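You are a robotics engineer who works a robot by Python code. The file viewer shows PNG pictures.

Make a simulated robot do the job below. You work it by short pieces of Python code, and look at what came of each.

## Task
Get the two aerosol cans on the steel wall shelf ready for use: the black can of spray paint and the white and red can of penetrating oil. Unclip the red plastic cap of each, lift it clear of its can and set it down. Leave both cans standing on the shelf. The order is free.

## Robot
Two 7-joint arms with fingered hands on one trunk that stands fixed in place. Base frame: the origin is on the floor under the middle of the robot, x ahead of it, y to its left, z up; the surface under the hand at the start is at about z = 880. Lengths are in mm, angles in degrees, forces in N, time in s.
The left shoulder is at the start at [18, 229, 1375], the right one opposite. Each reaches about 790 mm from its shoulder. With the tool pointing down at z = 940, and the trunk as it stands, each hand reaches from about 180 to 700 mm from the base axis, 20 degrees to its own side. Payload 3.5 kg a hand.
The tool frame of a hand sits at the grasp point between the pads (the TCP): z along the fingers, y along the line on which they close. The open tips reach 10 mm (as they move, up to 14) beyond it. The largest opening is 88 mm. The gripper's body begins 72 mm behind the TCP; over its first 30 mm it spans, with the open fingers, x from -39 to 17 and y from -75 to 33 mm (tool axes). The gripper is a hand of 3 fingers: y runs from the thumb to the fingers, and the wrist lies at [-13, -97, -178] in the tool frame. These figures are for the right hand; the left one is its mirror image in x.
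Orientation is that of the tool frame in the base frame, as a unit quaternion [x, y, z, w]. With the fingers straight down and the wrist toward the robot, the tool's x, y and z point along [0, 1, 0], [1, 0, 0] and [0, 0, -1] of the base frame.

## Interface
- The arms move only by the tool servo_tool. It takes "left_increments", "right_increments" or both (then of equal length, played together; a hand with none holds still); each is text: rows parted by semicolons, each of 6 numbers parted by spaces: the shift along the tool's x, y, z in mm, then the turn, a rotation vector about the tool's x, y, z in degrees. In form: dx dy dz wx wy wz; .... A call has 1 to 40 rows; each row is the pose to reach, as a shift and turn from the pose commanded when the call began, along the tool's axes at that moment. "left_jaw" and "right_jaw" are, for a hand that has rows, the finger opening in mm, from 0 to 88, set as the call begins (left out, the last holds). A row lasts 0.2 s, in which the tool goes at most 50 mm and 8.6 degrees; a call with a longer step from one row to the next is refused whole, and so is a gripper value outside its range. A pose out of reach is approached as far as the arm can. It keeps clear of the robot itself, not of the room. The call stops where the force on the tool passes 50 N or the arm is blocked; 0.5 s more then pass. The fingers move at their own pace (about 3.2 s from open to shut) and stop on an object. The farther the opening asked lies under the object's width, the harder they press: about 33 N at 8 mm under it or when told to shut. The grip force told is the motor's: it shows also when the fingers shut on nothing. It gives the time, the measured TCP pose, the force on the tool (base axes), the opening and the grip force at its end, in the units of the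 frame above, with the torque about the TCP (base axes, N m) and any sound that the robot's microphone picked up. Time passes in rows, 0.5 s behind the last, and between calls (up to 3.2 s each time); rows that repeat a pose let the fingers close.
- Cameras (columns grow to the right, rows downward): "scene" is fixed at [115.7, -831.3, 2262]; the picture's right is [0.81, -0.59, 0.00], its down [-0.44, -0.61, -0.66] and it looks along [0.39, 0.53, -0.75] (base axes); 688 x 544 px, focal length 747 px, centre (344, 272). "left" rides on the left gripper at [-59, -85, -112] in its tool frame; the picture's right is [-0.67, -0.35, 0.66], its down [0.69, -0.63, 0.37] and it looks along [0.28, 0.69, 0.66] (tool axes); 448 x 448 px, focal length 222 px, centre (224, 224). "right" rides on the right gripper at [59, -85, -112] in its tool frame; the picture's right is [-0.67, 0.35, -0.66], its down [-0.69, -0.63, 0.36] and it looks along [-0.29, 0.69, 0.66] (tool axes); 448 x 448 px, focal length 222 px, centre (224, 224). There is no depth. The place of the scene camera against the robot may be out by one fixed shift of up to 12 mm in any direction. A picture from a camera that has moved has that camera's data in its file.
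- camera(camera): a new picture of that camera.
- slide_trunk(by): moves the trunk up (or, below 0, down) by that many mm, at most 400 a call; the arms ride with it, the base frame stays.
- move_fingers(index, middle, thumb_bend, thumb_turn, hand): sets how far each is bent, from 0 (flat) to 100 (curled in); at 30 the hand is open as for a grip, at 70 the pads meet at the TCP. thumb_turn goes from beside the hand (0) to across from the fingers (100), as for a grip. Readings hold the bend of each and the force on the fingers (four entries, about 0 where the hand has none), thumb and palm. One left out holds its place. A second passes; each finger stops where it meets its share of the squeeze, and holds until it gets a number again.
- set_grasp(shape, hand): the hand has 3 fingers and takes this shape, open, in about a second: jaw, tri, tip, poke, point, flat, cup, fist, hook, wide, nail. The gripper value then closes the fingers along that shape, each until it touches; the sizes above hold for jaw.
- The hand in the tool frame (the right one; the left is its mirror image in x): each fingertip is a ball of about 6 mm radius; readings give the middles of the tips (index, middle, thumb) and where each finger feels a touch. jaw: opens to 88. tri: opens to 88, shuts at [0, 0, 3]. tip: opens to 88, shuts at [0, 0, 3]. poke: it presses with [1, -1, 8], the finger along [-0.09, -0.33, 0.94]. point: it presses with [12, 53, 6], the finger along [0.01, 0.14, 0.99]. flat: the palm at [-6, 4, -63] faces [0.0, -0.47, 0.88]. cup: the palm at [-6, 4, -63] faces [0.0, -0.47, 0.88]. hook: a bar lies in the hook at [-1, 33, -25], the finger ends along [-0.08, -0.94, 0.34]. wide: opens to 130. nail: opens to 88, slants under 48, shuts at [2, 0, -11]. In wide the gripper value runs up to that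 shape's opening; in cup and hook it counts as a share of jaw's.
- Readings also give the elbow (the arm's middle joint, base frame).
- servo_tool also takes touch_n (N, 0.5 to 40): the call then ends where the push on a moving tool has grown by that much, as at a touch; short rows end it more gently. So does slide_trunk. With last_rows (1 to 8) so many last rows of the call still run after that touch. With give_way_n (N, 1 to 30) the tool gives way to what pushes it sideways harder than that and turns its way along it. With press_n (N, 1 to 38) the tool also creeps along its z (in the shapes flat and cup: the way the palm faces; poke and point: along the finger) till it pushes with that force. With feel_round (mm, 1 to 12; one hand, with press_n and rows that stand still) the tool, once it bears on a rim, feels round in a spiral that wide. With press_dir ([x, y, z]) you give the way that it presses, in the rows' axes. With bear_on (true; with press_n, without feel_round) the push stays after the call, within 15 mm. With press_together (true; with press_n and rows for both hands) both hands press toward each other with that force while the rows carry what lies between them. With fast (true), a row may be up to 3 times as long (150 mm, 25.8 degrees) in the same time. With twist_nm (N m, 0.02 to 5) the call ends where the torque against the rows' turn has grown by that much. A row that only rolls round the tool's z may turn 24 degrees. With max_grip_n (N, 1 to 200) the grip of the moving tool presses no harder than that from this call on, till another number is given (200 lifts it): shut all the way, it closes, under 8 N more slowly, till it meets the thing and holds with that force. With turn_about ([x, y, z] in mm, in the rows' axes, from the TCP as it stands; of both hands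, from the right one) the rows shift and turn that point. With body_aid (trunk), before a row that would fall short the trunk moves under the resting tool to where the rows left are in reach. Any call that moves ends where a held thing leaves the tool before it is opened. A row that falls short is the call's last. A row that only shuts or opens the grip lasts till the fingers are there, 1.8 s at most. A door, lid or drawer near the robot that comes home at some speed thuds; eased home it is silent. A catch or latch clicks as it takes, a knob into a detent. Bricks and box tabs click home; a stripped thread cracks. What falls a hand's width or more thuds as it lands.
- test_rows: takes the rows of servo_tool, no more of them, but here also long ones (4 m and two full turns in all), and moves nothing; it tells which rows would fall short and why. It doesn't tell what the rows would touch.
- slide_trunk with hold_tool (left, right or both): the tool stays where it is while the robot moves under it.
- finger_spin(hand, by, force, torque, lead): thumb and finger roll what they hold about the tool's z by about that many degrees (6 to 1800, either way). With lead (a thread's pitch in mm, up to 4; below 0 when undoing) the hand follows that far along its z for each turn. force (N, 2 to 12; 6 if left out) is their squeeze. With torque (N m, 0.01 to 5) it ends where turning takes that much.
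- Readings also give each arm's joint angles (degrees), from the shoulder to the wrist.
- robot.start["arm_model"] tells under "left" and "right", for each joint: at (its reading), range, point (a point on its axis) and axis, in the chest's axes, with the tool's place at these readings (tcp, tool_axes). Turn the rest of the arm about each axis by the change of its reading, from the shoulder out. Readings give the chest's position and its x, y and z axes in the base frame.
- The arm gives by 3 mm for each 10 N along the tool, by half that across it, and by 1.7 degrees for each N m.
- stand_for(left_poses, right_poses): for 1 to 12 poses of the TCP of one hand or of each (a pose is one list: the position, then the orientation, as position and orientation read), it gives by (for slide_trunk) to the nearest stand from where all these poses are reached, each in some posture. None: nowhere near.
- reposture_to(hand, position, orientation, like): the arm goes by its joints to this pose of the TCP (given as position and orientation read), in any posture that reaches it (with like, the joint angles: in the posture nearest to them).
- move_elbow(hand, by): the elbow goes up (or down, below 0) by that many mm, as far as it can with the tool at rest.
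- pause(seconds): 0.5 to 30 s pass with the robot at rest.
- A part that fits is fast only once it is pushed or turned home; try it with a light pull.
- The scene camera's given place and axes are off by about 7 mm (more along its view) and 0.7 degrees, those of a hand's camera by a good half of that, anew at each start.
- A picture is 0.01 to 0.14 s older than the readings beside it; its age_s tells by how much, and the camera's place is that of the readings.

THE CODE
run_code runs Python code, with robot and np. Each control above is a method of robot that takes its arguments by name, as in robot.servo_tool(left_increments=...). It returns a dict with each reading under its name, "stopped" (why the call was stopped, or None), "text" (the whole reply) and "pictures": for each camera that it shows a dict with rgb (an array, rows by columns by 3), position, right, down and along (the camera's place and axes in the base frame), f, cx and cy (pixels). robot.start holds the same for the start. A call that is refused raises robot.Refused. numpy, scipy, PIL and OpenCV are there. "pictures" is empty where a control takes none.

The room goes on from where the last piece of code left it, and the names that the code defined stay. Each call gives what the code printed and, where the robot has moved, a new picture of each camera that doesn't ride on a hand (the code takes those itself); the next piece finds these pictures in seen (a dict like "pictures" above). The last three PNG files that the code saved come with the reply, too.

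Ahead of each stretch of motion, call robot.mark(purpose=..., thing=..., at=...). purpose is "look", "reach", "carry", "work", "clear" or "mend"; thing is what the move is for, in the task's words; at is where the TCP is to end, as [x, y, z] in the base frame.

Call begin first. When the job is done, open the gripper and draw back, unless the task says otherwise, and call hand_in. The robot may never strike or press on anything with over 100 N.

Request:
begin()

```text
The code runs in /workdir/runs/start0.
clock: 0.0
left_position: [280.0, -28.3, 1702.2]
left_orientation: [0.707, 0.707, 0.001, 0.0]
left_contact_force: [0.8, 0.3, -0.6]
left_ft_torque: [0.06, 0.0, -0.03]
left_grip_width: 87.6
left_grip_force: 0.1
left_shape: jaw
left_bend: [30.0, 30.0, 30.0, 97.0]
left_finger forces: [0.0, 0.1, 0.0, 0.0, 0.1, 0.0]
left_fingertips: [[-4.8, 48.5, 2.4], [8.2, 49.9, 3.0], [-0.3, -50.2, 0.6]]
left_joint angles: [162.1, 21.7, -81.1, 25.9, -143.4, 162.8, 150.7]
left_elbow: [109.9, 141.2, 1649.0]
right_position: [309.5, -355.5, 1701.2]
right_orientation: [0.707, 0.707, 0.001, -0.001]
right_contact_force: [0.2, 0.4, 0.3]
right_ft_torque: [-0.03, 0.02, 0.04]
right_grip_width: 87.6
right_grip_force: 0.2
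right_shape: jaw
right_bend: [30.0, 30.0, 30.0, 97.0]
right_finger forces: [0.0, 0.0, 0.0, 0.0, 0.0, 0.1]
right_fingertips: [[5.1, 48.2, 1.8], [-9.0, 49.4, 3.0], [-0.4, -49.6, 1.1]]
right_joint angles: [159.2, 24.0, 94.8, 48.3, 4.3, 153.8, 70.9]
right_elbow: [127.1, -209.4, 1655.4]
trunk travel left (down, up): [-410.0, 44.0]
chest position: [-26.9, -1.6, 1336.7]
chest axes: [[1.0, 0.0, -0.007], [0.0, 1.0, 0.0009], [0.007, -0.0009, 1.0]]
at 0 s; pictures: scene
```

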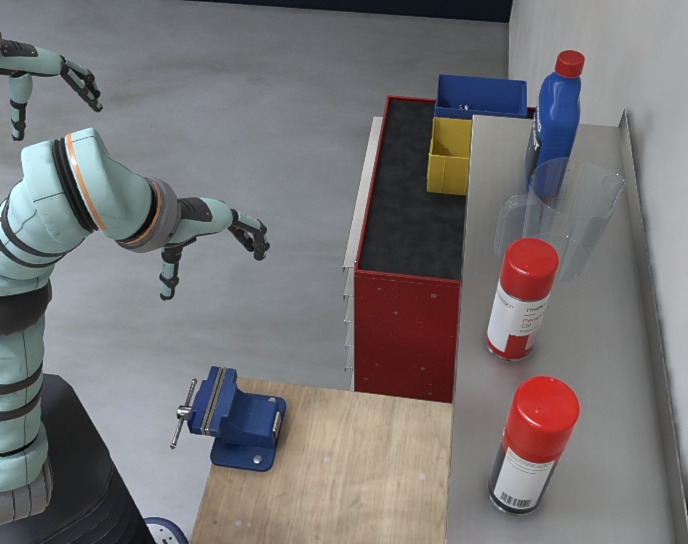

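```python
from PIL import Image
import json
print(robot.start.keys())
print(robot.start['arm_model'])
pics={}
for c in ['scene','left','right']:
    r=robot.camera(camera=c)
    p=r['pictures'][c]; pics[c]=p
    print(c,{k:v for k,v in p.items() if k!='rgb'})
    im=Image.fromarray(np.array(p['rgb'],dtype=np.uint8)); im=im.resize((im.width*2,im.height*2),Image.LANCZOS); im.save(c+'0.png')
```

```text
dict_keys(['stopped', 'text', 'clock', 'left_position', 'left_orientation', 'left_contact_force', 'left_ft_torque', 'left_grip_width', 'left_grip_force', 'left_shape', 'left_bend', 'left_finger forces', 'left_fingertips', 'left_joint angles', 'left_elbow', 'right_position', 'right_orientation', 'right_contact_force', 'right_ft_torque', 'right_grip_width', 'right_grip_force', 'right_shape', 'right_bend', 'right_finger forces', 'right_fingertips', 'right_joint angles', 'right_elbow', 'trunk travel left (down, up)', 'chest position', 'chest axes', 'pictures', 'arm_model'])
{'left': {'at': [162.07, 21.66, -81.13, 25.92, -143.35, 162.79, 150.68], 'range': [[-66.0, 170.0], [-23.0, 147.0], [-147.0, 147.0], [2.0, 144.0], [-164.0, 164.0], [-164.0, 164.0], [-172.0, 172.0]], 'point': [[38.9, 174.3, 1.0], [45.0, 230.2, 38.1], [72.6, 211.7, 122.1], [133.6, 140.3, 313.0], [161.0, 107.1, 398.8], [204.0, -11.7, 546.5], [237.5, -11.8, 502.8]], 'axis': [[0.0002, -0.9556, -0.2946], [-0.9517, -0.0907, 0.2934], [-0.3062, 0.2049, -0.9297], [0.944, -0.0607, -0.3243], [-0.2216, 0.6113, -0.7597], [-0.6404, 0.7558, 0.1366], [-0.6091, 0.0023, 0.7931]], 'slides': [False, False, False, False, False, False, False], 'tcp': [302.5, -24.9, 369.6], 'tool_axes': [[0.0007, 1.0, -0.0023], [1.0, -0.0007, 0.0092], [0.0092, -0.0024, -1.0]]}, 'right': {'at': [159.22, 24.0, 94.81, 48.31, 4.35, 153.84, 70.9], 'range':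 [[-66.0, 170.0], [-23.0, 147.0], [-147.0, 147.0], [2.0, 144.0], [-164.0, 164.0], [-164.0, 164.0], [-172.0, 172.0]], 'point': [[38.9, -171.8, 1.3], [45.9, -227.7, 38.2], [77.7, -213.1, 121.5], [152.8, -207.5, 320.5], [183.6, -242.6, 404.3], [234.3, -364.8, 546.6], [267.7, -364.9, 503.0]], 'axis': [[-0.0003, -0.9551, 0.2964], [0.9352, -0.1052, -0.3381], [0.3515, 0.1619, 0.9221], [0.9355, -0.0226, -0.3527], [0.2609, -0.629, 0.7323], [0.9539, -0.2831, 0.1], [0.6075, -0.0006, -0.7943]], 'slides': [False, False, False, False, False, False, False], 'tcp': [332.4, -352.3, 369.5], 'tool_axes': [[-0.0001, 1.0, -0.0008], [1.0, 0.0001, 0.0071], [0.0071, -0.0008, -1.0]]}}
scene {'position': array([ 115.7, -831.3, 2262. ]), 'right': array([ 0.8098, -0.5867,  0.    ]), 'down': array([-0.441 , -0.6087, -0.6595]), 'along': array([ 0.3869,  0.5341, -0.7517]), 'f': 747.3, 'cx': 344.0, 'cy': 272.0, 'age_s': 0.024}
left {'position': array([ 193.2,  -86. , 1814.5]), 'right': array([-0.3482, -0.6701, -0.6556]), 'down': array([-0.6286,  0.6857, -0.3669]), 'along': array([ 0.6953,  0.2844, -0.66  ]), 'f': 222.2, 'cx': 224.0, 'cy': 224.0, 'age_s': 0.042}
right {'position': array([ 224. , -295.6, 1813.5]), 'right': array([ 0.3492, -0.6711,  0.6539]), 'down': array([-0.63  , -0.6847, -0.3664]), 'along': array([ 0.6936, -0.2841, -0.6619]), 'f': 222.2, 'cx': 224.0, 'cy': 224.0, 'age_s': 0.042}
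at 0 s; pictures: scene0.png, left0.png, right0.png
```

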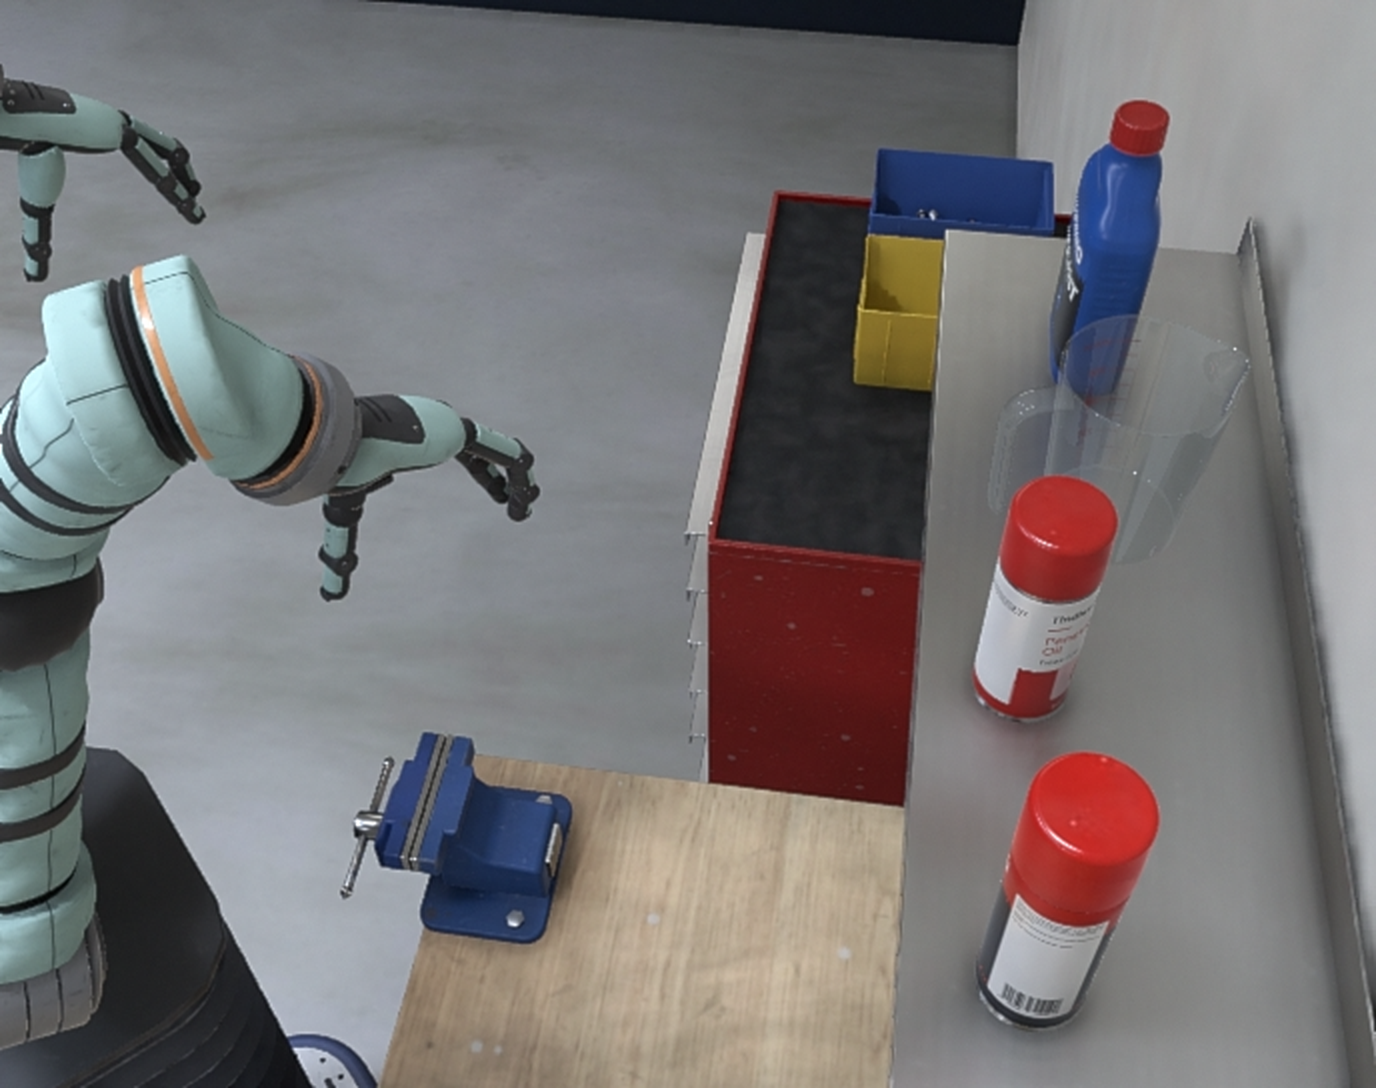

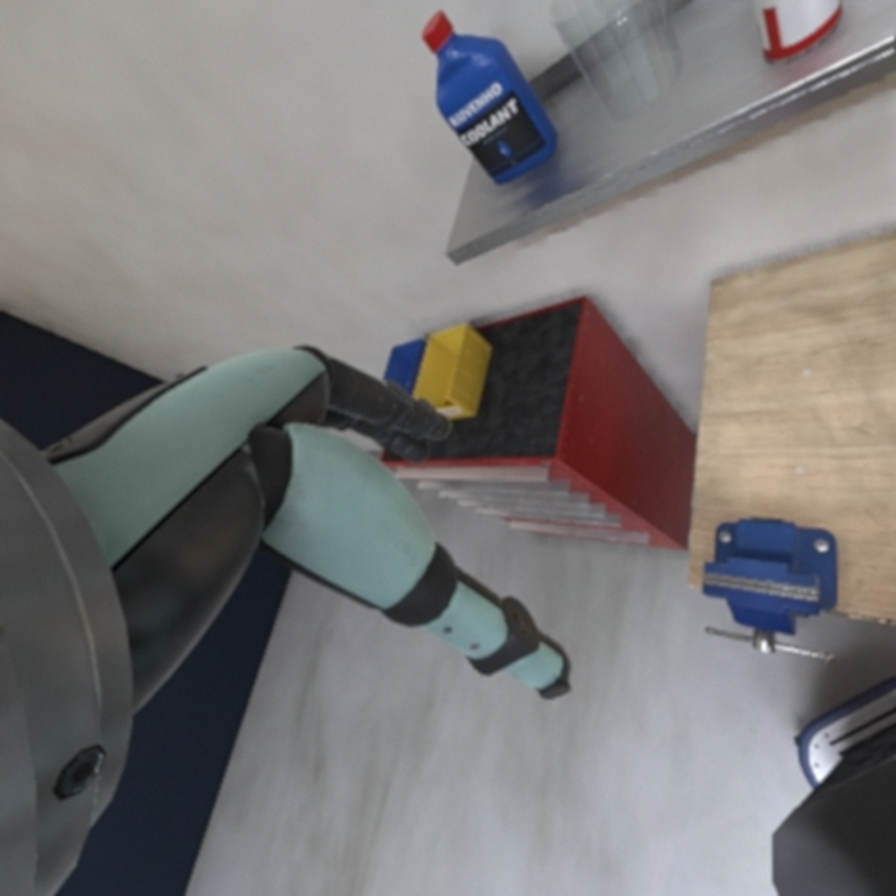

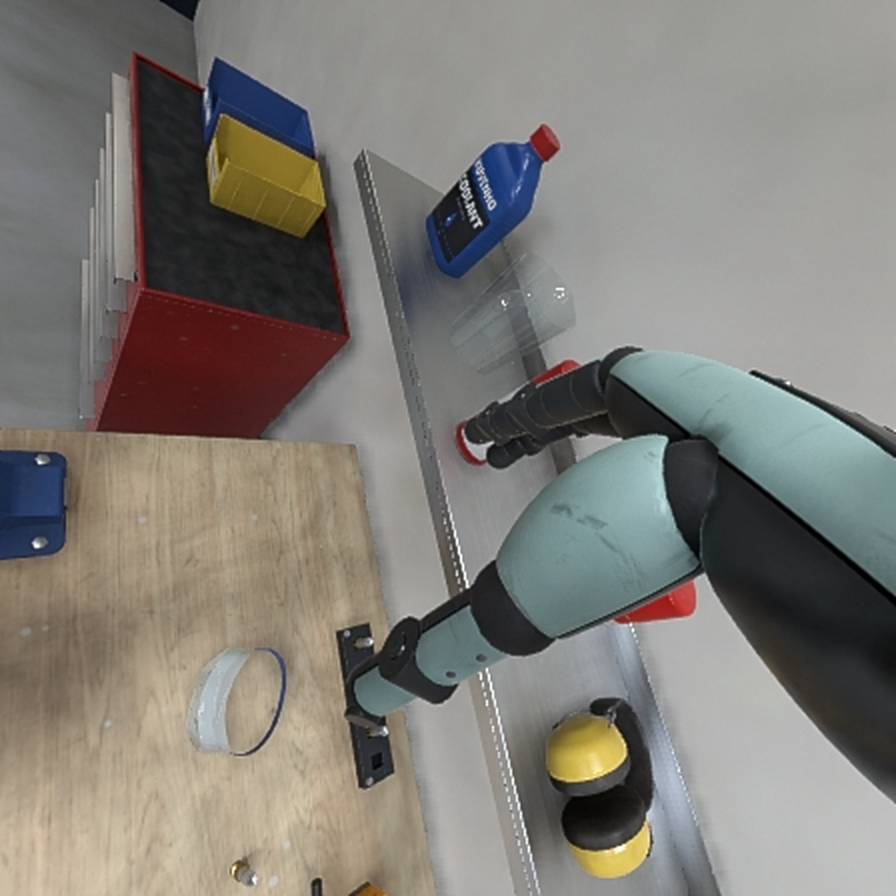

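```python
def ray(p,u,v):
    d=np.array(p['along'])+np.array(p['right'])*(u-p['cx'])/p['f']+np.array(p['down'])*(v-p['cy'])/p['f']
    return np.array(p['position'],float),d/np.linalg.norm(d)
def tri(rs):
    A=np.zeros((3,3));b=np.zeros(3)
    for o,d in rs:
        M=np.eye(3)-np.outer(d,d);A+=M;b+=M@o
    x=np.linalg.solve(A,b)
    return x.round(1),[round(float(np.linalg.norm(np.cross(x-o,d))),1) for o,d in rs]
def onz(p,u,v,z):
    o,d=ray(p,u,v);return (o+d*(z-o[2])/d[2]).round(1)
def proj(p,X):
    X=np.array(X,float)-np.array(p['position']);z=X@p['along']
    return np.stack([p['cx']+p['f']*(X@p['right'])/z,p['cy']+p['f']*(X@p['down'])/z],-1)
S,L,R=pics['scene'],pics['left'],pics['right']
print('corner',tri([ray(S,472.5,115),ray(L,223.5,125.5),ray(R,182.5,75)]))
print('coolant cap',tri([ray(S,570.5,57),ray(L,216.5,13),ray(R,274.5,69)]))
print('bench corner',tri([ray(L,356,140.5),ray(R,177.5,222.5)]))
print('cab corner',tri([ray(S,355,270),ray(L,278,230),ray(R,71,144.5)]))
def crop(p,box,s,name):
    im=Image.fromarray(np.array(p['rgb'],dtype=np.uint8)).crop(box); im=im.resize((im.width*s,im.height*s),Image.BICUBIC); im.save(name)
crop(S,(460,220,600,380),7,'a.png');crop(S,(460,365,600,525),7,'b.png');crop(R,(200,150,380,448),4,'c.png')
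```

```text
corner (array([ 926.1,  -96. , 1451. ]), [6.3, 9.1, 2.8])
coolant cap (array([ 915.5, -272.7, 1663.2]), [6.3, 9.4, 3.3])
bench corner (array([ 910.9, -450.2,  924.8]), [8.2, 8.2])
cab corner (array([784.8,  54.1, 998.9]), [4.2, 6.5, 2.3])
at 0 s; pictures: a.png, b.png, c.png
```

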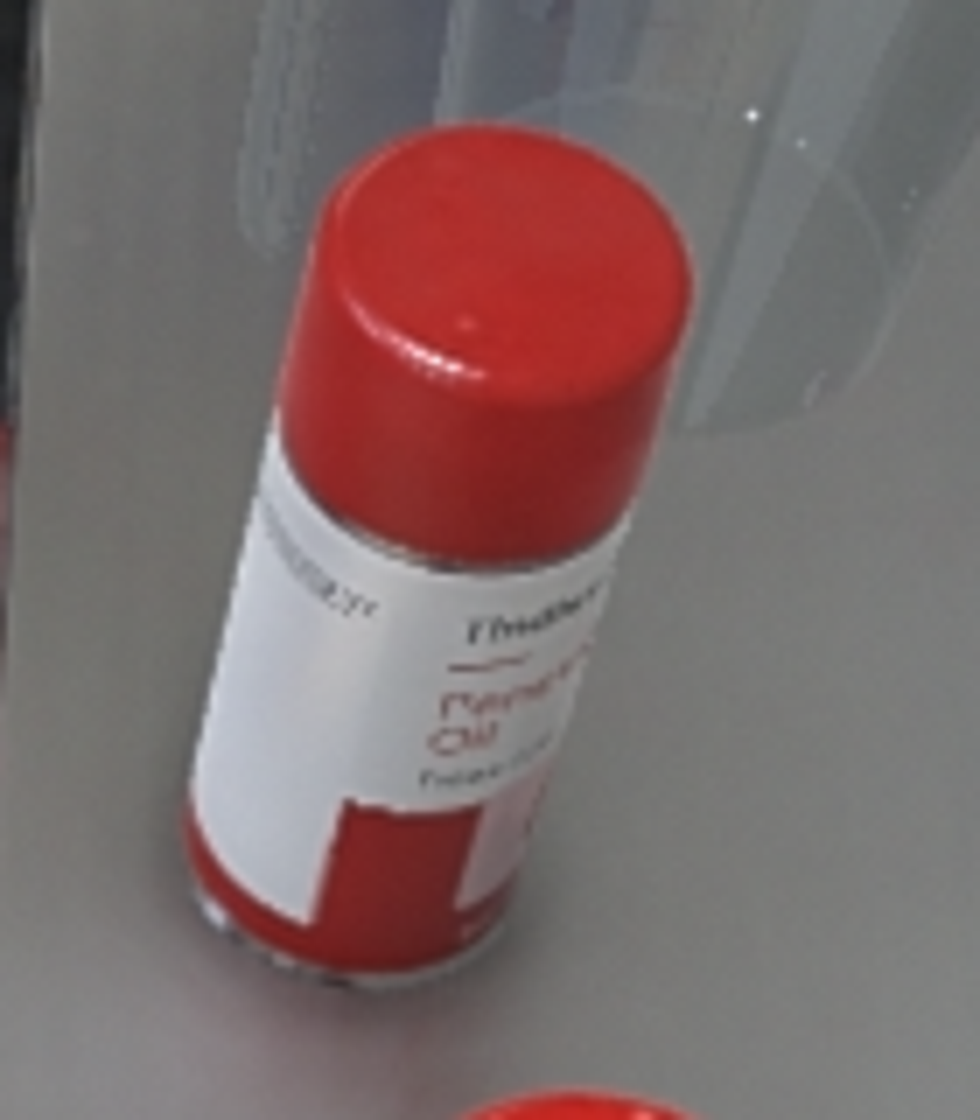

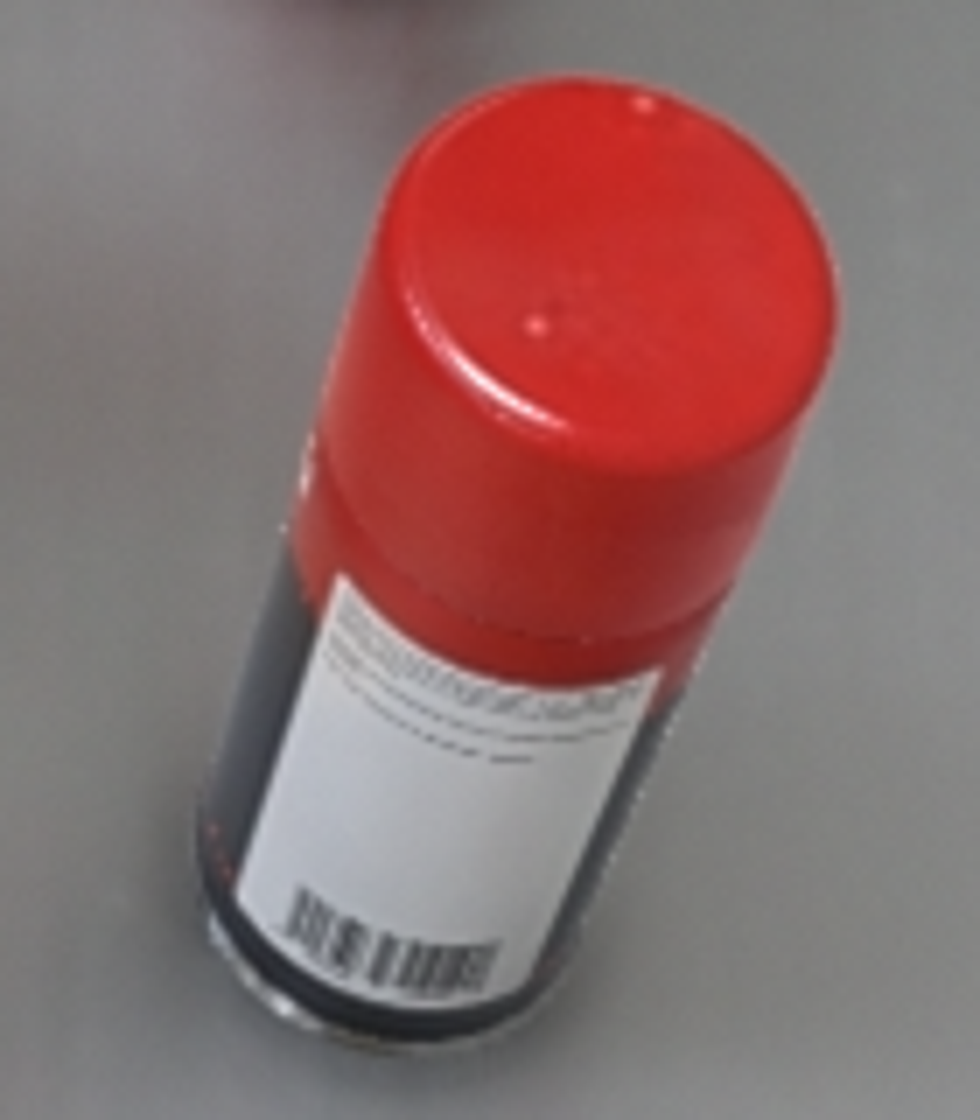

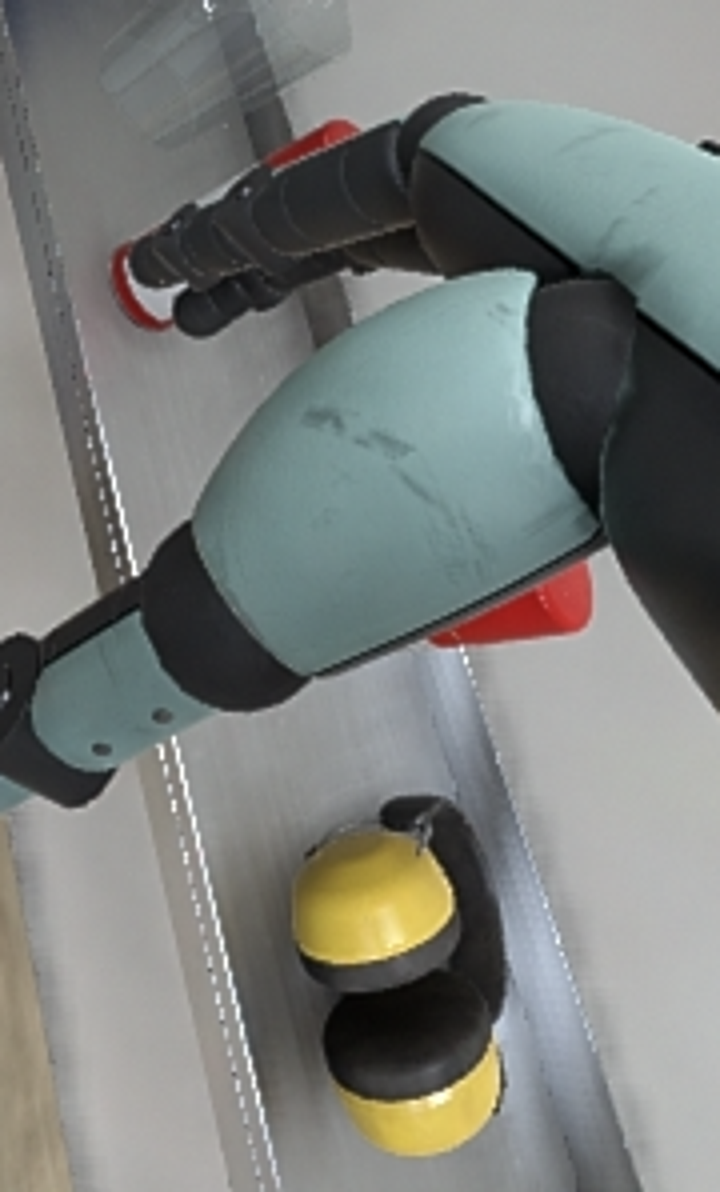

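```python
crop(L,(200,0,448,160),5,'a.png');crop(R,(160,50,320,250),6,'b.png');crop(S,(420,40,660,300),5,'c.png')
for z in (1430,1450,1470):
    print(z,'oil base',onz(S,510.5,342,z),'paint base',onz(S,516,491,z),'edge',onz(S,472.5,115,z),onz(S,446,543,z),'back',onz(S,619,126,z),onz(S,675,543,z))
    print('  R edge',onz(R,182.5,75,z),onz(R,270,446,z),' L edge',onz(L,223.5,125.5,z),onz(L,447,22,z))
```

```text
1430 oil base [ 653.7 -477.  1430. ] paint base [ 506.7 -637.  1430. ] edge [ 955.4  -69.9 1430. ] [ 399.1 -635.4 1430. ] back [1145.7 -247.4 1430. ] [ 607.5 -786.4 1430. ]
  R edge [ 972.6  -81.6 1430. ] [ 282.6 -771.3 1430. ]  L edge [ 949. -100. 1430.] [ 551.5 -481.1 1430. ]
1450 oil base [ 640.8 -485.6 1450. ] paint base [ 497.3 -641.7 1450. ] edge [ 935.2  -88.2 1450. ] [ 392.3 -640.1 1450. ] back [1120.9 -261.4 1450. ] [ 595.6 -787.5 1450. ]
  R edge [ 933.6  -92.8 1450. ] [ 279.6 -746.5 1450. ]  L edge [ 909.7  -99.3 1450. ] [ 532.8 -460.5 1450. ]
1470 oil base [ 627.8 -494.1 1470. ] paint base [ 487.9 -646.3 1470. ] edge [ 915.  -106.5 1470. ] [ 385.5 -644.8 1470. ] back [1096.2 -275.5 1470. ] [ 583.8 -788.5 1470. ]
  R edge [ 894.5 -103.9 1470. ] [ 276.5 -721.7 1470. ]  L edge [ 870.4  -98.5 1470. ] [ 514.2 -440.  1470. ]
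at 0 s; pictures: a.png, b.png, c.png
```

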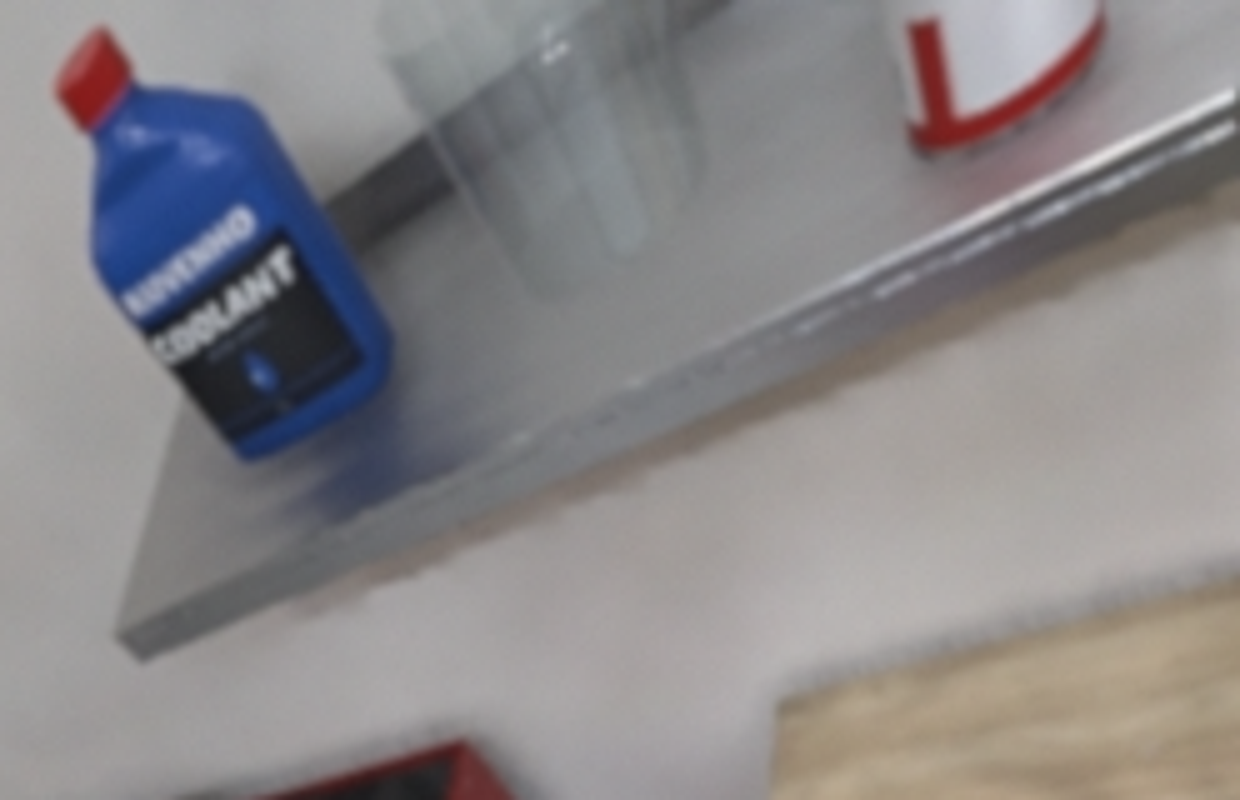

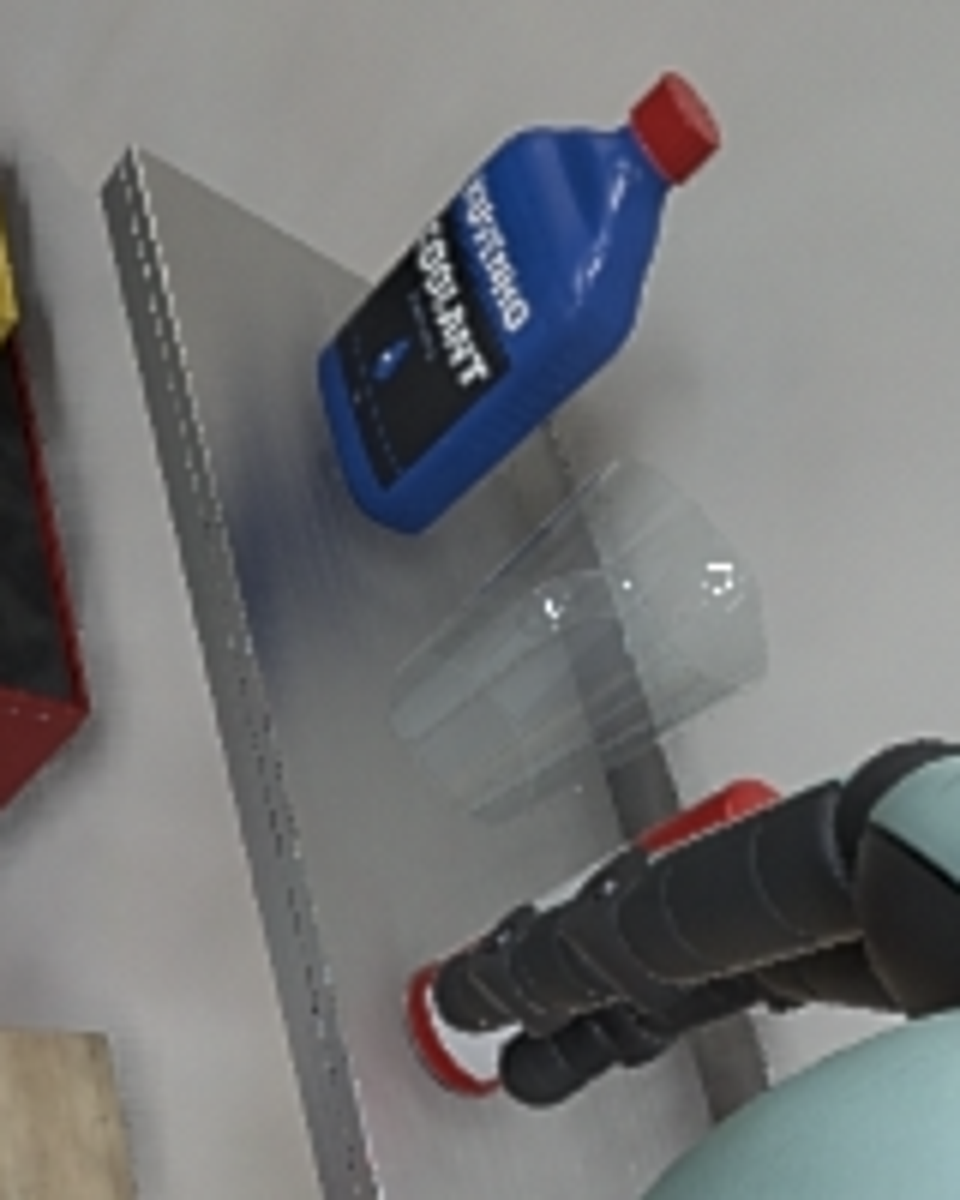

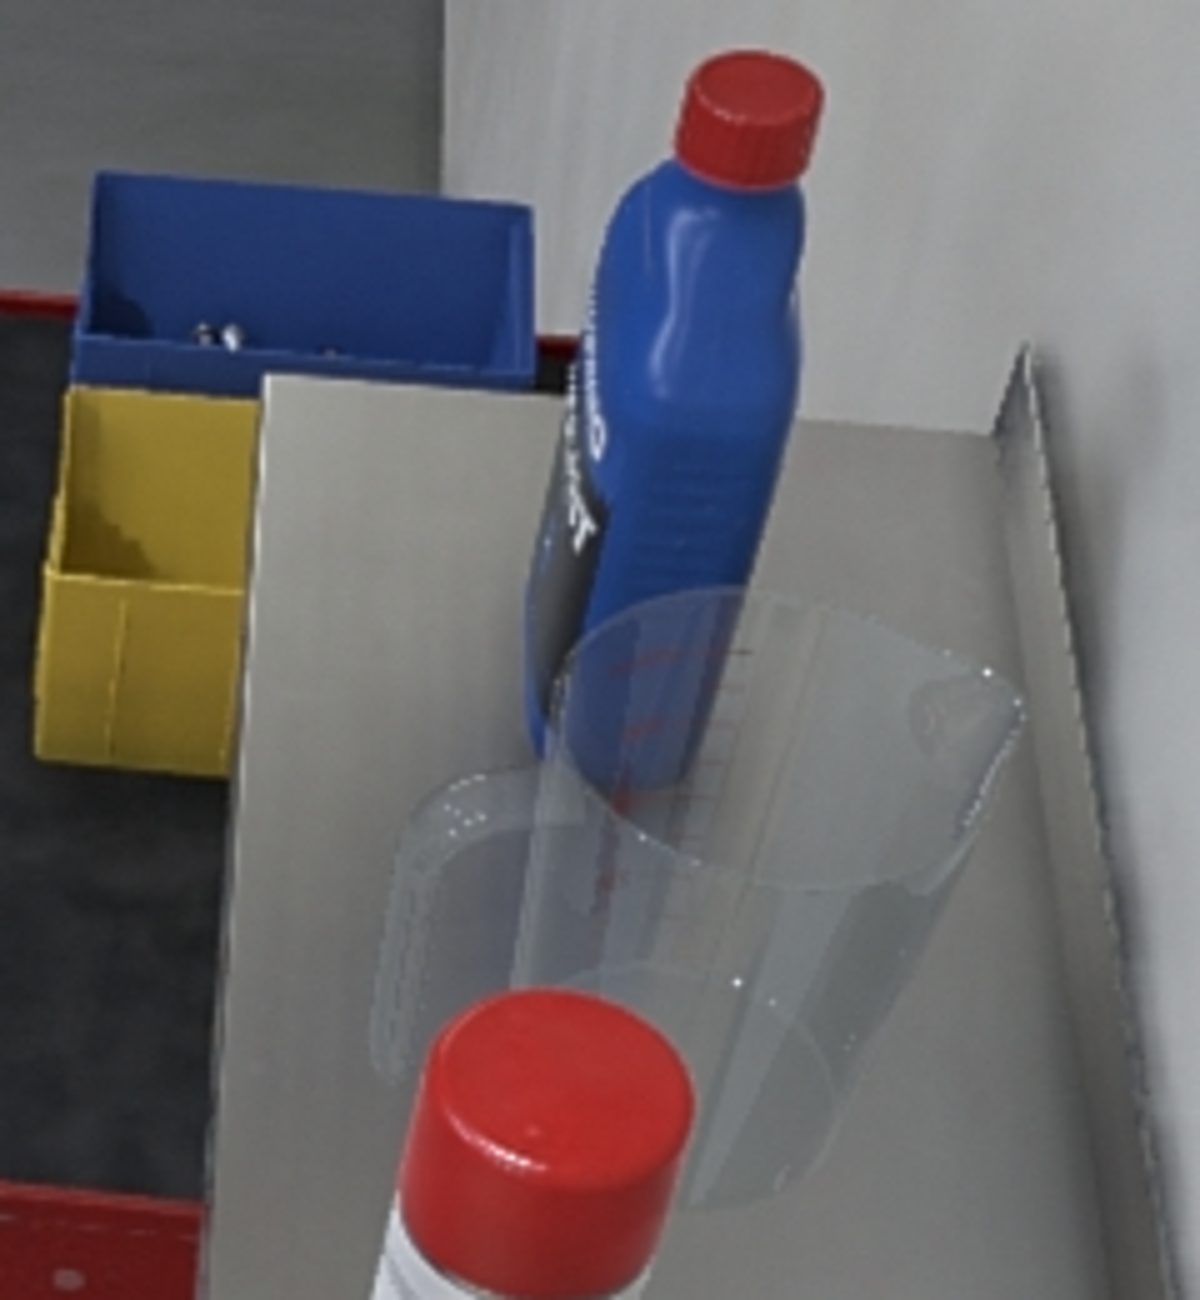

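```python
from scipy.spatial.transform import Rotation as Rot, Slerp
from scipy.optimize import least_squares
from PIL import ImageDraw
def circ(c,r,z,n=180):
    t=np.linspace(0,2*np.pi,n);return np.stack([c[0]+r*np.cos(t),c[1]+r*np.sin(t),np.full(n,z)],1)
def dcurve(P,pts):
    out=[]
    for q in pts:
        a=P[:-1];b=P[1:];t=np.clip(((q-a)*(b-a)).sum(1)/((b-a)**2).sum(1),0,1)
        out.append(np.min(np.linalg.norm(a+(b-a)*t[:,None]-q,axis=1)))
    return np.array(out)
def cv(pts,o,s): return np.array(pts,float)/s+np.array(o)
obs={'oil':dict(top=cv([(330,200),(390,140),(480,121),(580,145),(660,205),(694,285)],(460,220),7),
  seam=cv([(280,440),(330,507),(400,548),(490,567),(580,550),(630,510)],(460,220),7),
  base=cv([(192,895),(240,955),(310,985),(380,992),(450,972),(500,932)],(460,220),7)),
 'paint':dict(top=cv([(400,165),(470,100),(570,73),(680,95),(780,170),(838,300)],(460,365),7),
  seam=cv([(320,460),(370,545),(470,615),(580,640),(680,625),(725,595)],(460,365),7),
  base=cv([(205,920),(250,995),(320,1040),(400,1053),(490,1035),(550,990)],(460,365),7))}
def fit(o,z0,p=S):
    def res(x):
        return np.concatenate([dcurve(proj(p,circ(x[:2],x[2],x[3]-1.5)),o['top']),dcurve(proj(p,circ(x[:2],x[5],x[4])),o['seam']),dcurve(proj(p,circ(x[:2],x[5],z0)),o['base'])])
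    c=onz(p,*(o['base'].mean(0)+[0,-15]),z0)
    r=least_squares(res,[c[0],c[1],30,z0+170,z0+120,31]);return r.x.round(1),np.abs(r.fun).max().round(2)
for k in obs:
    for z0 in(1440,1450,1460): print(k,z0,fit(obs[k],z0))
def side(psi,pitch=0,hand='right'):
    a=np.radians(psi);b=np.radians(pitch)
    z=np.array([np.cos(a)*np.cos(b),np.sin(a)*np.cos(b),-np.sin(b)])
    y=np.array([np.sin(a),-np.cos(a),0])*(1 if hand=='right' else -1)
    return Rot.from_matrix(np.stack([np.cross(y,z),y,z],1))
for nm,c in(('oil',(641,-486)),('paint',(497,-642))):
    print(nm,'L',robot.stand_for(left_poses=[[*c,1510,*side(-80,0,'left').as_quat()]])['text'])
    print(nm,'R',robot.stand_for(right_poses=[[*c,1620,*side(-25,10).as_quat()],[*c,1700,*side(-25,10).as_quat()]])['text'])
print('jug',onz(S,553,258,1450),'muffs',onz(R,285,375,1470),'bench',onz(S,215,465,880),onz(S,192,543,880),onz(S,452,403,880),'vise',onz(S,270,470,880),onz(S,287,400,880))
```

```text
oil 1440 (array([ 646. , -479.3,   30.9, 1611.7, 1567.8,   33. ]), np.float64(0.68))
oil 1450 (array([ 639.6, -483.5,   30.5, 1619.6, 1576.3,   32.6]), np.float64(0.68))
oil 1460 (array([ 633.1, -487.8,   30.2, 1627.6, 1584.7,   32.2]), np.float64(0.68))
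paint 1440 (array([ 503.1, -635.3,   31.2, 1630. , 1581.3,   33.5]), np.float64(1.05))
paint 1450 (array([ 498.4, -637.7,   30.8, 1637.7, 1589.6,   33.1]), np.float64(1.05))
paint 1460 (array([ 493.6, -640.1,   30.4, 1645.4, 1597.9,   32.7]), np.float64(1.05))
oil L by: None
oil R by: None
paint L by: None
paint R by: 0.0
jug [ 798.4 -412.4 1450. ] muffs [ 393.7 -734.1 1470. ] bench [ 315.4 -114.6  880. ] [ 202.5 -227.8  880. ] [ 795.5 -285.4  880. ] vise [ 398.9 -188.5  880. ] [514.6 -72.8 880. ]
at 0 s; pictures: scene
```

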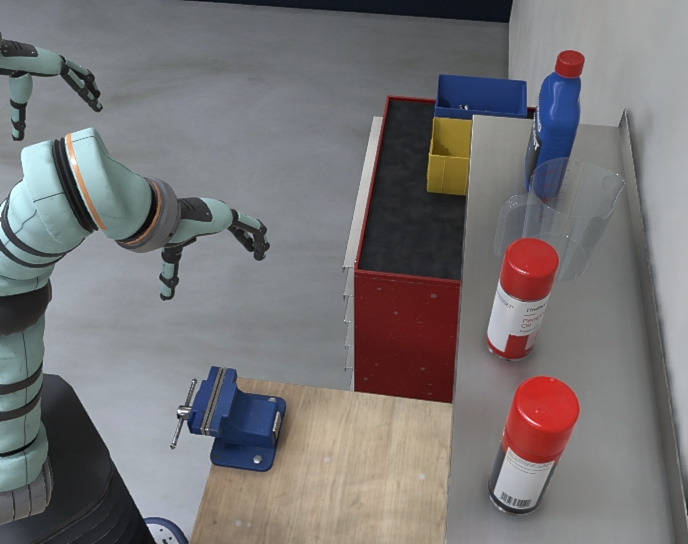

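```python
AM=robot.start['arm_model']; CP=np.array(robot.start['chest position']); CA=np.array(robot.start['chest axes']).T
def fk(h,q,cp=None,ca=None,full=False):
    cp=CP if cp is None else cp; ca=CA if ca is None else ca
    m=AM[h];Rm=np.eye(3);t=np.zeros(3);pts=[]
    for i in range(7):
        p=np.array(m['point'][i]);a=np.array(m['axis'][i]);pts.append(cp+ca@(Rm@p+t))
        Ri=Rot.from_rotvec(a/np.linalg.norm(a)*np.radians(q[i]-m['at'][i])).as_matrix()
        t=t+Rm@(p-Ri@p);Rm=Rm@Ri
    P=cp+ca@(Rm@np.array(m['tcp'])+t);Q=Rot.from_matrix(ca@Rm@np.array(m['tool_axes']).T)
    return (P,Q,pts) if full else (P,Q)
def ik(h,P,Q,q0,w=0.02):
    lo,hi=np.array(AM[h]['range']).T;q0=np.clip(q0,lo+1.1,hi-1.1)
    def res(q):
        p,r=fk(h,q);return np.concatenate([p-P,(r*Q.inv()).as_rotvec()*200,w*(q-q0)])
    r=least_squares(res,q0,bounds=(lo+1,hi-1),max_nfev=60);return r.x,np.linalg.norm(r.fun[:6])
qR=np.array(robot.start['right_joint angles']);qL=np.array(robot.start['left_joint angles'])
print(fk('right',qR)[0],fk('left',qL)[0])
OIL=np.array([640,-484.]);PNT=np.array([498,-638.])
for nm,c,zs in(('oil',OIL,(1520,1600,1650)),('paint',PNT,(1525,1616,1670))):
  for psi in (-25,-10,5,20):
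    for pit in (0,10):
      print(nm,psi,pit,[robot.stand_for(right_poses=[[*c,z,*side(psi,pit).as_quat()]])['text'] for z in zs])
```

```text
[ 308.04570525 -354.49730685 1703.41276469] [ 278.02096719  -26.5632934  1704.58431557]
oil -25 0 ['by: 0.0', 'by: 0.0', 'by: None']
oil -25 10 ['by: 0.0', 'by: None', 'by: None']
oil -10 0 ['by: 0.0', 'by: 0.0', 'by: 0.0']
oil -10 10 ['by: 0.0', 'by: 0.0', 'by: None']
oil 5 0 ['by: 0.0', 'by: 0.0', 'by: 0.0']
oil 5 10 ['by: 0.0', 'by: 0.0', 'by: 0.0']
oil 20 0 ['by: 0.0', 'by: 0.0', 'by: 0.0']
oil 20 10 ['by: 0.0', 'by: 0.0', 'by: None']
paint -25 0 ['by: 0.0', 'by: 0.0', 'by: 0.0']
paint -25 10 ['by: 0.0', 'by: 0.0', 'by: 0.0']
paint -10 0 ['by: 0.0', 'by: 0.0', 'by: 0.0']
paint -10 10 ['by: 0.0', 'by: 0.0', 'by: 0.0']
paint 5 0 ['by: 0.0', 'by: 0.0', 'by: 0.0']
paint 5 10 ['by: 0.0', 'by: 0.0', 'by: 0.0']
paint 20 0 ['by: 0.0', 'by: 0.0', 'by: 0.0']
paint 20 10 ['by: 0.0', 'by: 0.0', 'by: None']
at 0 s; pictures: scene
```

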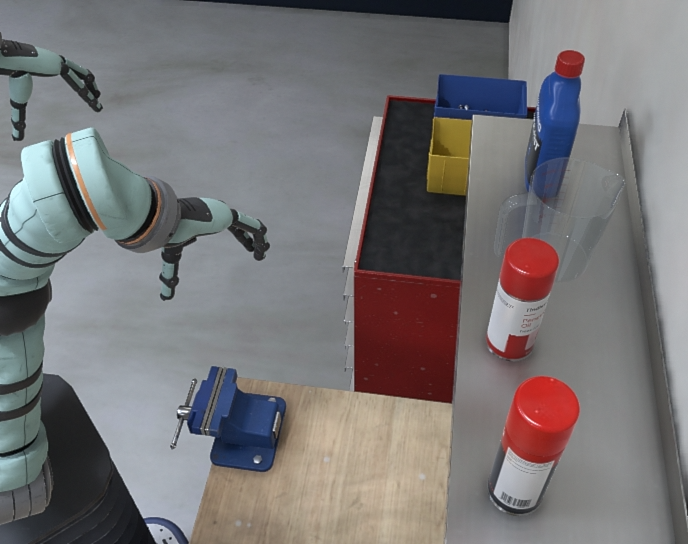

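```python
st=dict(robot.start)
cmd={h:(np.array(st[h+'_position'],float),Rot.from_quat(st[h+'_orientation'])) for h in('left','right')}
def meas(h): return np.array(st[h+'_position'],float),Rot.from_quat(st[h+'_orientation'])
def rows(h,poses):
    P0,Q0=cmd[h]
    return '; '.join(' '.join('%.2f'%v for v in np.concatenate([Q0.inv().apply(np.array(P)-P0),np.degrees((Q0.inv()*Q).as_rotvec())])) for P,Q in poses)
def ease(n,a=0.25):
    t=(np.arange(n)+.5)/n;v=np.minimum(1,np.minimum(t,1-t)/a+0.15);s=np.cumsum(v);return s/s[-1]
def path(A,B,via=(),v=40,w=7,n=None):
    C=[np.array(A[0],float)]+[np.array(x,float) for x in via]+[np.array(B[0],float)]
    def bz(t):
        c=C
        while len(c)>1:c=[(1-t)*a+t*b for a,b in zip(c[:-1],c[1:])]
        return c[0]
    T=np.linspace(0,1,200);X=np.array([bz(t) for t in T]);d=np.concatenate([[0],np.cumsum(np.linalg.norm(np.diff(X,axis=0),axis=1))])
    rv=(A[1].inv()*B[1]).as_rotvec();ang=np.degrees(np.linalg.norm(rv))
    if n is None:
        n=1
        while max(np.diff(np.r_[0,ease(n)]))*max(d[-1]/v,ang/w)>1:n+=1
    return [(bz(np.interp(s*d[-1],d,T)) if d[-1]>1e-6 else C[-1],A[1]*Rot.from_rotvec(rv*s)) for s in ease(n)]
def show(r,hs=('right',)):
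    print('t',r['clock'],'stopped',r['stopped'])
    for h in hs: print(h,{k[len(h)+1:]:v for k,v in r.items() if k.startswith(h+'_')})
    for k in r:
        if 'sound' in k or 'heard' in k: print(k,r[k])
def go(right=None,left=None,**kw):
    a={}
    if right is not None:a['right_increments']=rows('right',right)
    if left is not None:a['left_increments']=rows('left',left)
    r=robot.servo_tool(**a,**kw);st.update(r)
    for h,p in(('right',right),('left',left)):
        if p is not None: cmd[h]=(np.array(p[-1][0],float),p[-1][1]) if not r['stopped'] else meas(h)
    return r
def test(right=None,left=None):
    a={}
    if right is not None:a['right_increments']=rows('right',right)
    if left is not None:a['left_increments']=rows('left',left)
    return robot.test_rows(**a)['text']
def sim(h,poses,q=None,every=3):
    q=np.array(st[h+'_joint angles']) if q is None else q
    for i,(P,Q) in enumerate(poses):
        q,e=ik(h,P,Q,q)
        if i%every==0 or i==len(poses)-1: print(i,np.round(P),q.round(0),round(e,1),'elb',fk(h,q,full=True)[2][3].round(0))
    return q
def snap(c,name=None,s=2):
    p=robot.camera(camera=c)['pictures'][c]
    if name: crop(p,(0,0,p['rgb'].shape[1],p['rgb'].shape[0]),s,name)
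    return p
Qp=side(-30,8);Gp=np.array([*PNT,1618]);pre=(Gp-Qp.apply([0,0,105]),Qp)
pp=path(cmd['right'],pre,via=[(330,-540,1650)])
print(len(pp),test(right=pp));sim('right',pp)
```

```text
24 right hand would fall short: row 19, 20, 21, 22, 23, 24 (row 19: joint 7 at its end (1 is at the shoulder); short by 11.0 mm and 5.0 degrees; another posture of the arm reaches the last pose; with body_aid the robot looks for a place from which the rows are in reach)
right fingertips at the last pose, as now bent (base frame): [[384.0, -628.0, 1640.0], [383.0, -629.0, 1626.0], [432.0, -542.0, 1635.0]]
0 [ 310. -359. 1700.] [158.  23.  93.  51.   7. 153.  71.] 0.0 elb [ 132. -207. 1654.]
3 [ 313. -381. 1694.] [153.  21.  82.  61.  21. 149.  75.] 0.0 elb [ 153. -199. 1644.]
6 [ 319. -418. 1684.] [143.  21.  68.  76.  39. 146.  82.] 0.0 elb [ 197. -203. 1619.]
9 [ 328. -457. 1673.] [130.  24.  57.  88.  56. 147.  94.] 0.0 elb [ 246. -229. 1578.]
12 [ 340. -494. 1662.] [113.  30.  47.  98.  74. 147. 115.] 0.0 elb [ 289. -276. 1515.]
15 [ 356. -530. 1651.] [ 99.  34.  42. 103.  94. 134. 149.] 0.0 elb [ 309. -316. 1449.]
18 [ 379. -562. 1641.] [158.  12. 112. 104.  96.  23. 171.] 0.4 elb [ 147. -146. 1636.]
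21 [ 401. -581. 1634.] [162.  18. 127.  99. 119.  -6. 171.] 0.0 elb [ 131. -173. 1650.]
23 [ 408. -586. 1633.] [160.  18. 127.  97. 126. -10. 171.] 0.0 elb [ 142. -175. 1645.]
at 0 s; pictures: scene
```

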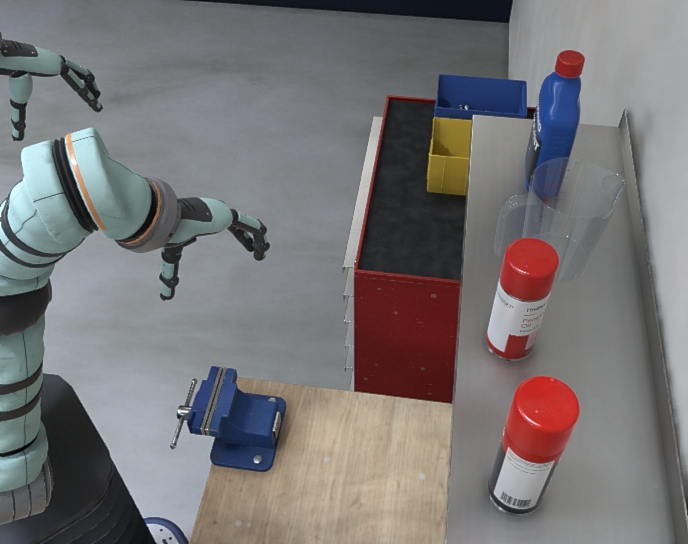

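```python
def sols(h,P,Q,N=60,seed=0):
    rng=np.random.default_rng(seed);lo,hi=np.array(AM[h]['range']).T;out=[]
    for i in range(N):
        q,e=ik(h,P,Q,rng.uniform(lo,hi),w=0.002)
        if e<1: out.append((q,np.min(np.minimum(q-lo,hi-q)),fk(h,q,full=True)[2][3]))
    return sorted(out,key=lambda s:(s[0][5]>0,s[2][2]))
def ps(h,P,Q,N=50,m=12):
    last=None
    for q,mg,el in sols(h,P,Q,N):
        if mg>m and (last is None or np.abs(q-last).max()>12): print('   ',q.round(0),round(mg),el.round(0));last=q
print('pre');ps('right',*pre)
print('paint cap');ps('right',Gp,Qp)
print('oil cap');ps('right',np.array([*OIL,1600]),side(-8,5))
print('down');ps('right',np.array([550,-550,1480]),side(-20,8))
print('mid');ps('right',np.array([430,-200,1480]),side(30,0))
```

```text
pre
    [  77.   44.   26.   96.    1. -117.  120.] 47 [ 295. -385. 1359.]
    [  72.   53.   18.   96.   17. -126.  135.] 37 [ 267. -426. 1360.]
    [  80.   37.   31.   96.   -9. -110.  111.] 48 [ 309. -356. 1363.]
    [  69.   66.    8.   95.   37. -134.  153.] 19 [ 223. -469. 1375.]
    [ 89.  25.  44.  97. -30. -92.  92.] 47 [ 328. -287. 1388.]
    [ 97.  17.  54.  97. -43. -79.  81.] 40 [ 329. -240. 1417.]
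    [139.   8. 103.  98. -92. -23.  55.] 31 [ 229. -144. 1577.]
    [158.  17. 125.  97. 139.  -8. 159.] 12 [ 150. -170. 1640.]
    [  76.   45.   24.   96.  103.  119. -138.] 34 [ 290. -393. 1358.]
    [  82.   34.   34.   96.   99.  106. -141.] 31 [ 315. -340. 1367.]
    [  68.   72.    2.   95.  124.  136. -121.] 28 [ 201. -485. 1386.]
    [  69.   84.  -10.   95.  139.  135. -108.] 25 [ 158. -504. 1414.]
    [ 114.    8.   74.   98.   88.   55. -144.] 28 [ 303. -176. 1483.]
    [155.  15. 122.  97.  -9.   6. -57.] 15 [ 163. -162. 1632.]
paint cap
    [ 77.  50.  17.  72.  -1. -98. 129.] 43 [ 279. -409. 1372.]
    [ 82.  39.  33.  72. -22. -87. 114.] 58 [ 307. -359. 1377.]
    [ 91.  29.  49.  72. -41. -73. 100.] 52 [ 322. -307. 1401.]
    [  76.   72.  -14.   72.   32. -107.  155.] 17 [ 212. -473. 1407.]
    [ 98.  24.  61.  73. -54. -63.  93.] 47 [ 324. -276. 1426.]
    [ 123.   19.   98.   73. -100.  -29.   82.] 42 [ 284. -219. 1529.]
    [ 135.   22.  116.   73. -145.  -16.  105.] 19 [ 248. -223. 1575.]
    [144.  29. 130.  72. 150. -17. 156.] 14 [ 212. -243. 1608.]
    [  78.   47.   22.   72.  115.   95. -112.] 49 [ 288. -396. 1372.]
    [  75.   57.    9.   71.  125.  102. -106.] 39 [ 260. -433. 1377.]
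    [ 76.  72. -13.  72. 143. 107. -93.] 21 [ 214. -472. 1405.]
    [ 106.   20.   74.   73.   85.   50. -121.] 43 [ 317. -246. 1460.]
    [ 122.   18.   96.   73.   67.   30. -114.] 41 [ 288. -220. 1523.]
    [136.  23. 118.  73.  19.  15. -77.] 29 [ 244. -225. 1580.]
oil cap
    [ 82.  32.  18.  65.  -7. -83. 125.] 47 [ 322. -321. 1365.]
    [ 80.  41.   3.  65.   8. -88. 137.] 35 [ 307. -361. 1371.]
    [ 89.  19.  41.  66. -29. -70. 108.] 42 [ 333. -258. 1378.]
    [ 81.  49. -10.  65.  19. -90. 146.] 26 [ 291. -388. 1385.]
    [103.   9.  71.  66. -55. -51.  89.] 32 [ 324. -195. 1428.]
    [ 135.   16.  132.   66. -149.  -10.  106.] 15 [ 255. -186. 1563.]
    [  83.   30.   22.   65.  123.   81. -104.] 41 [ 325. -311. 1365.]
    [ 80.  42.   2.  65. 137.  88. -94.] 27 [ 306. -363. 1372.]
    [ 103.    9.   72.   66.   98.   50. -118.] 32 [ 324. -194. 1429.]
    [ 128.   11.  118.   66.   66.   18. -110.] 29 [ 274. -172. 1534.]
    [ 136.   65. -135.   66. -144.   64.  -27.] 12 [ 193. -388. 1567.]
down
    [ 58.  30.  25.  94.  -6. -94. 127.] 45 [ 288. -352. 1239.]
    [ 69.  12.  45.  94. -27. -75. 103.] 35 [ 319. -258. 1261.]
    [  52.   53.    3.   93.   20. -108.  157.] 15 [ 236. -446. 1273.]
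    [ 85.   1.  67.  95. -43. -55.  81.] 24 [ 328. -186. 1320.]
    [  59.   27.   28.   94.  116.   92. -111.] 48 [ 294. -338. 1239.]
    [  68.   13.   44.   94.  111.   76. -119.] 36 [ 318. -262. 1259.]
    [ 52.  50.   6.  93. 129. 107. -95.] 35 [ 243. -436. 1266.]
    [ 54.  70. -15.  93. 146. 111. -77.] 18 [ 198. -488. 1328.]
    [  97.   -2.   84.   95.  109.   41. -135.] 21 [ 323. -153. 1375.]
    [ 112.   -1.  103.   95.  115.   26. -147.] 22 [ 308. -137. 1440.]
mid
at 0 s; pictures: none, as the robot has not moved
```

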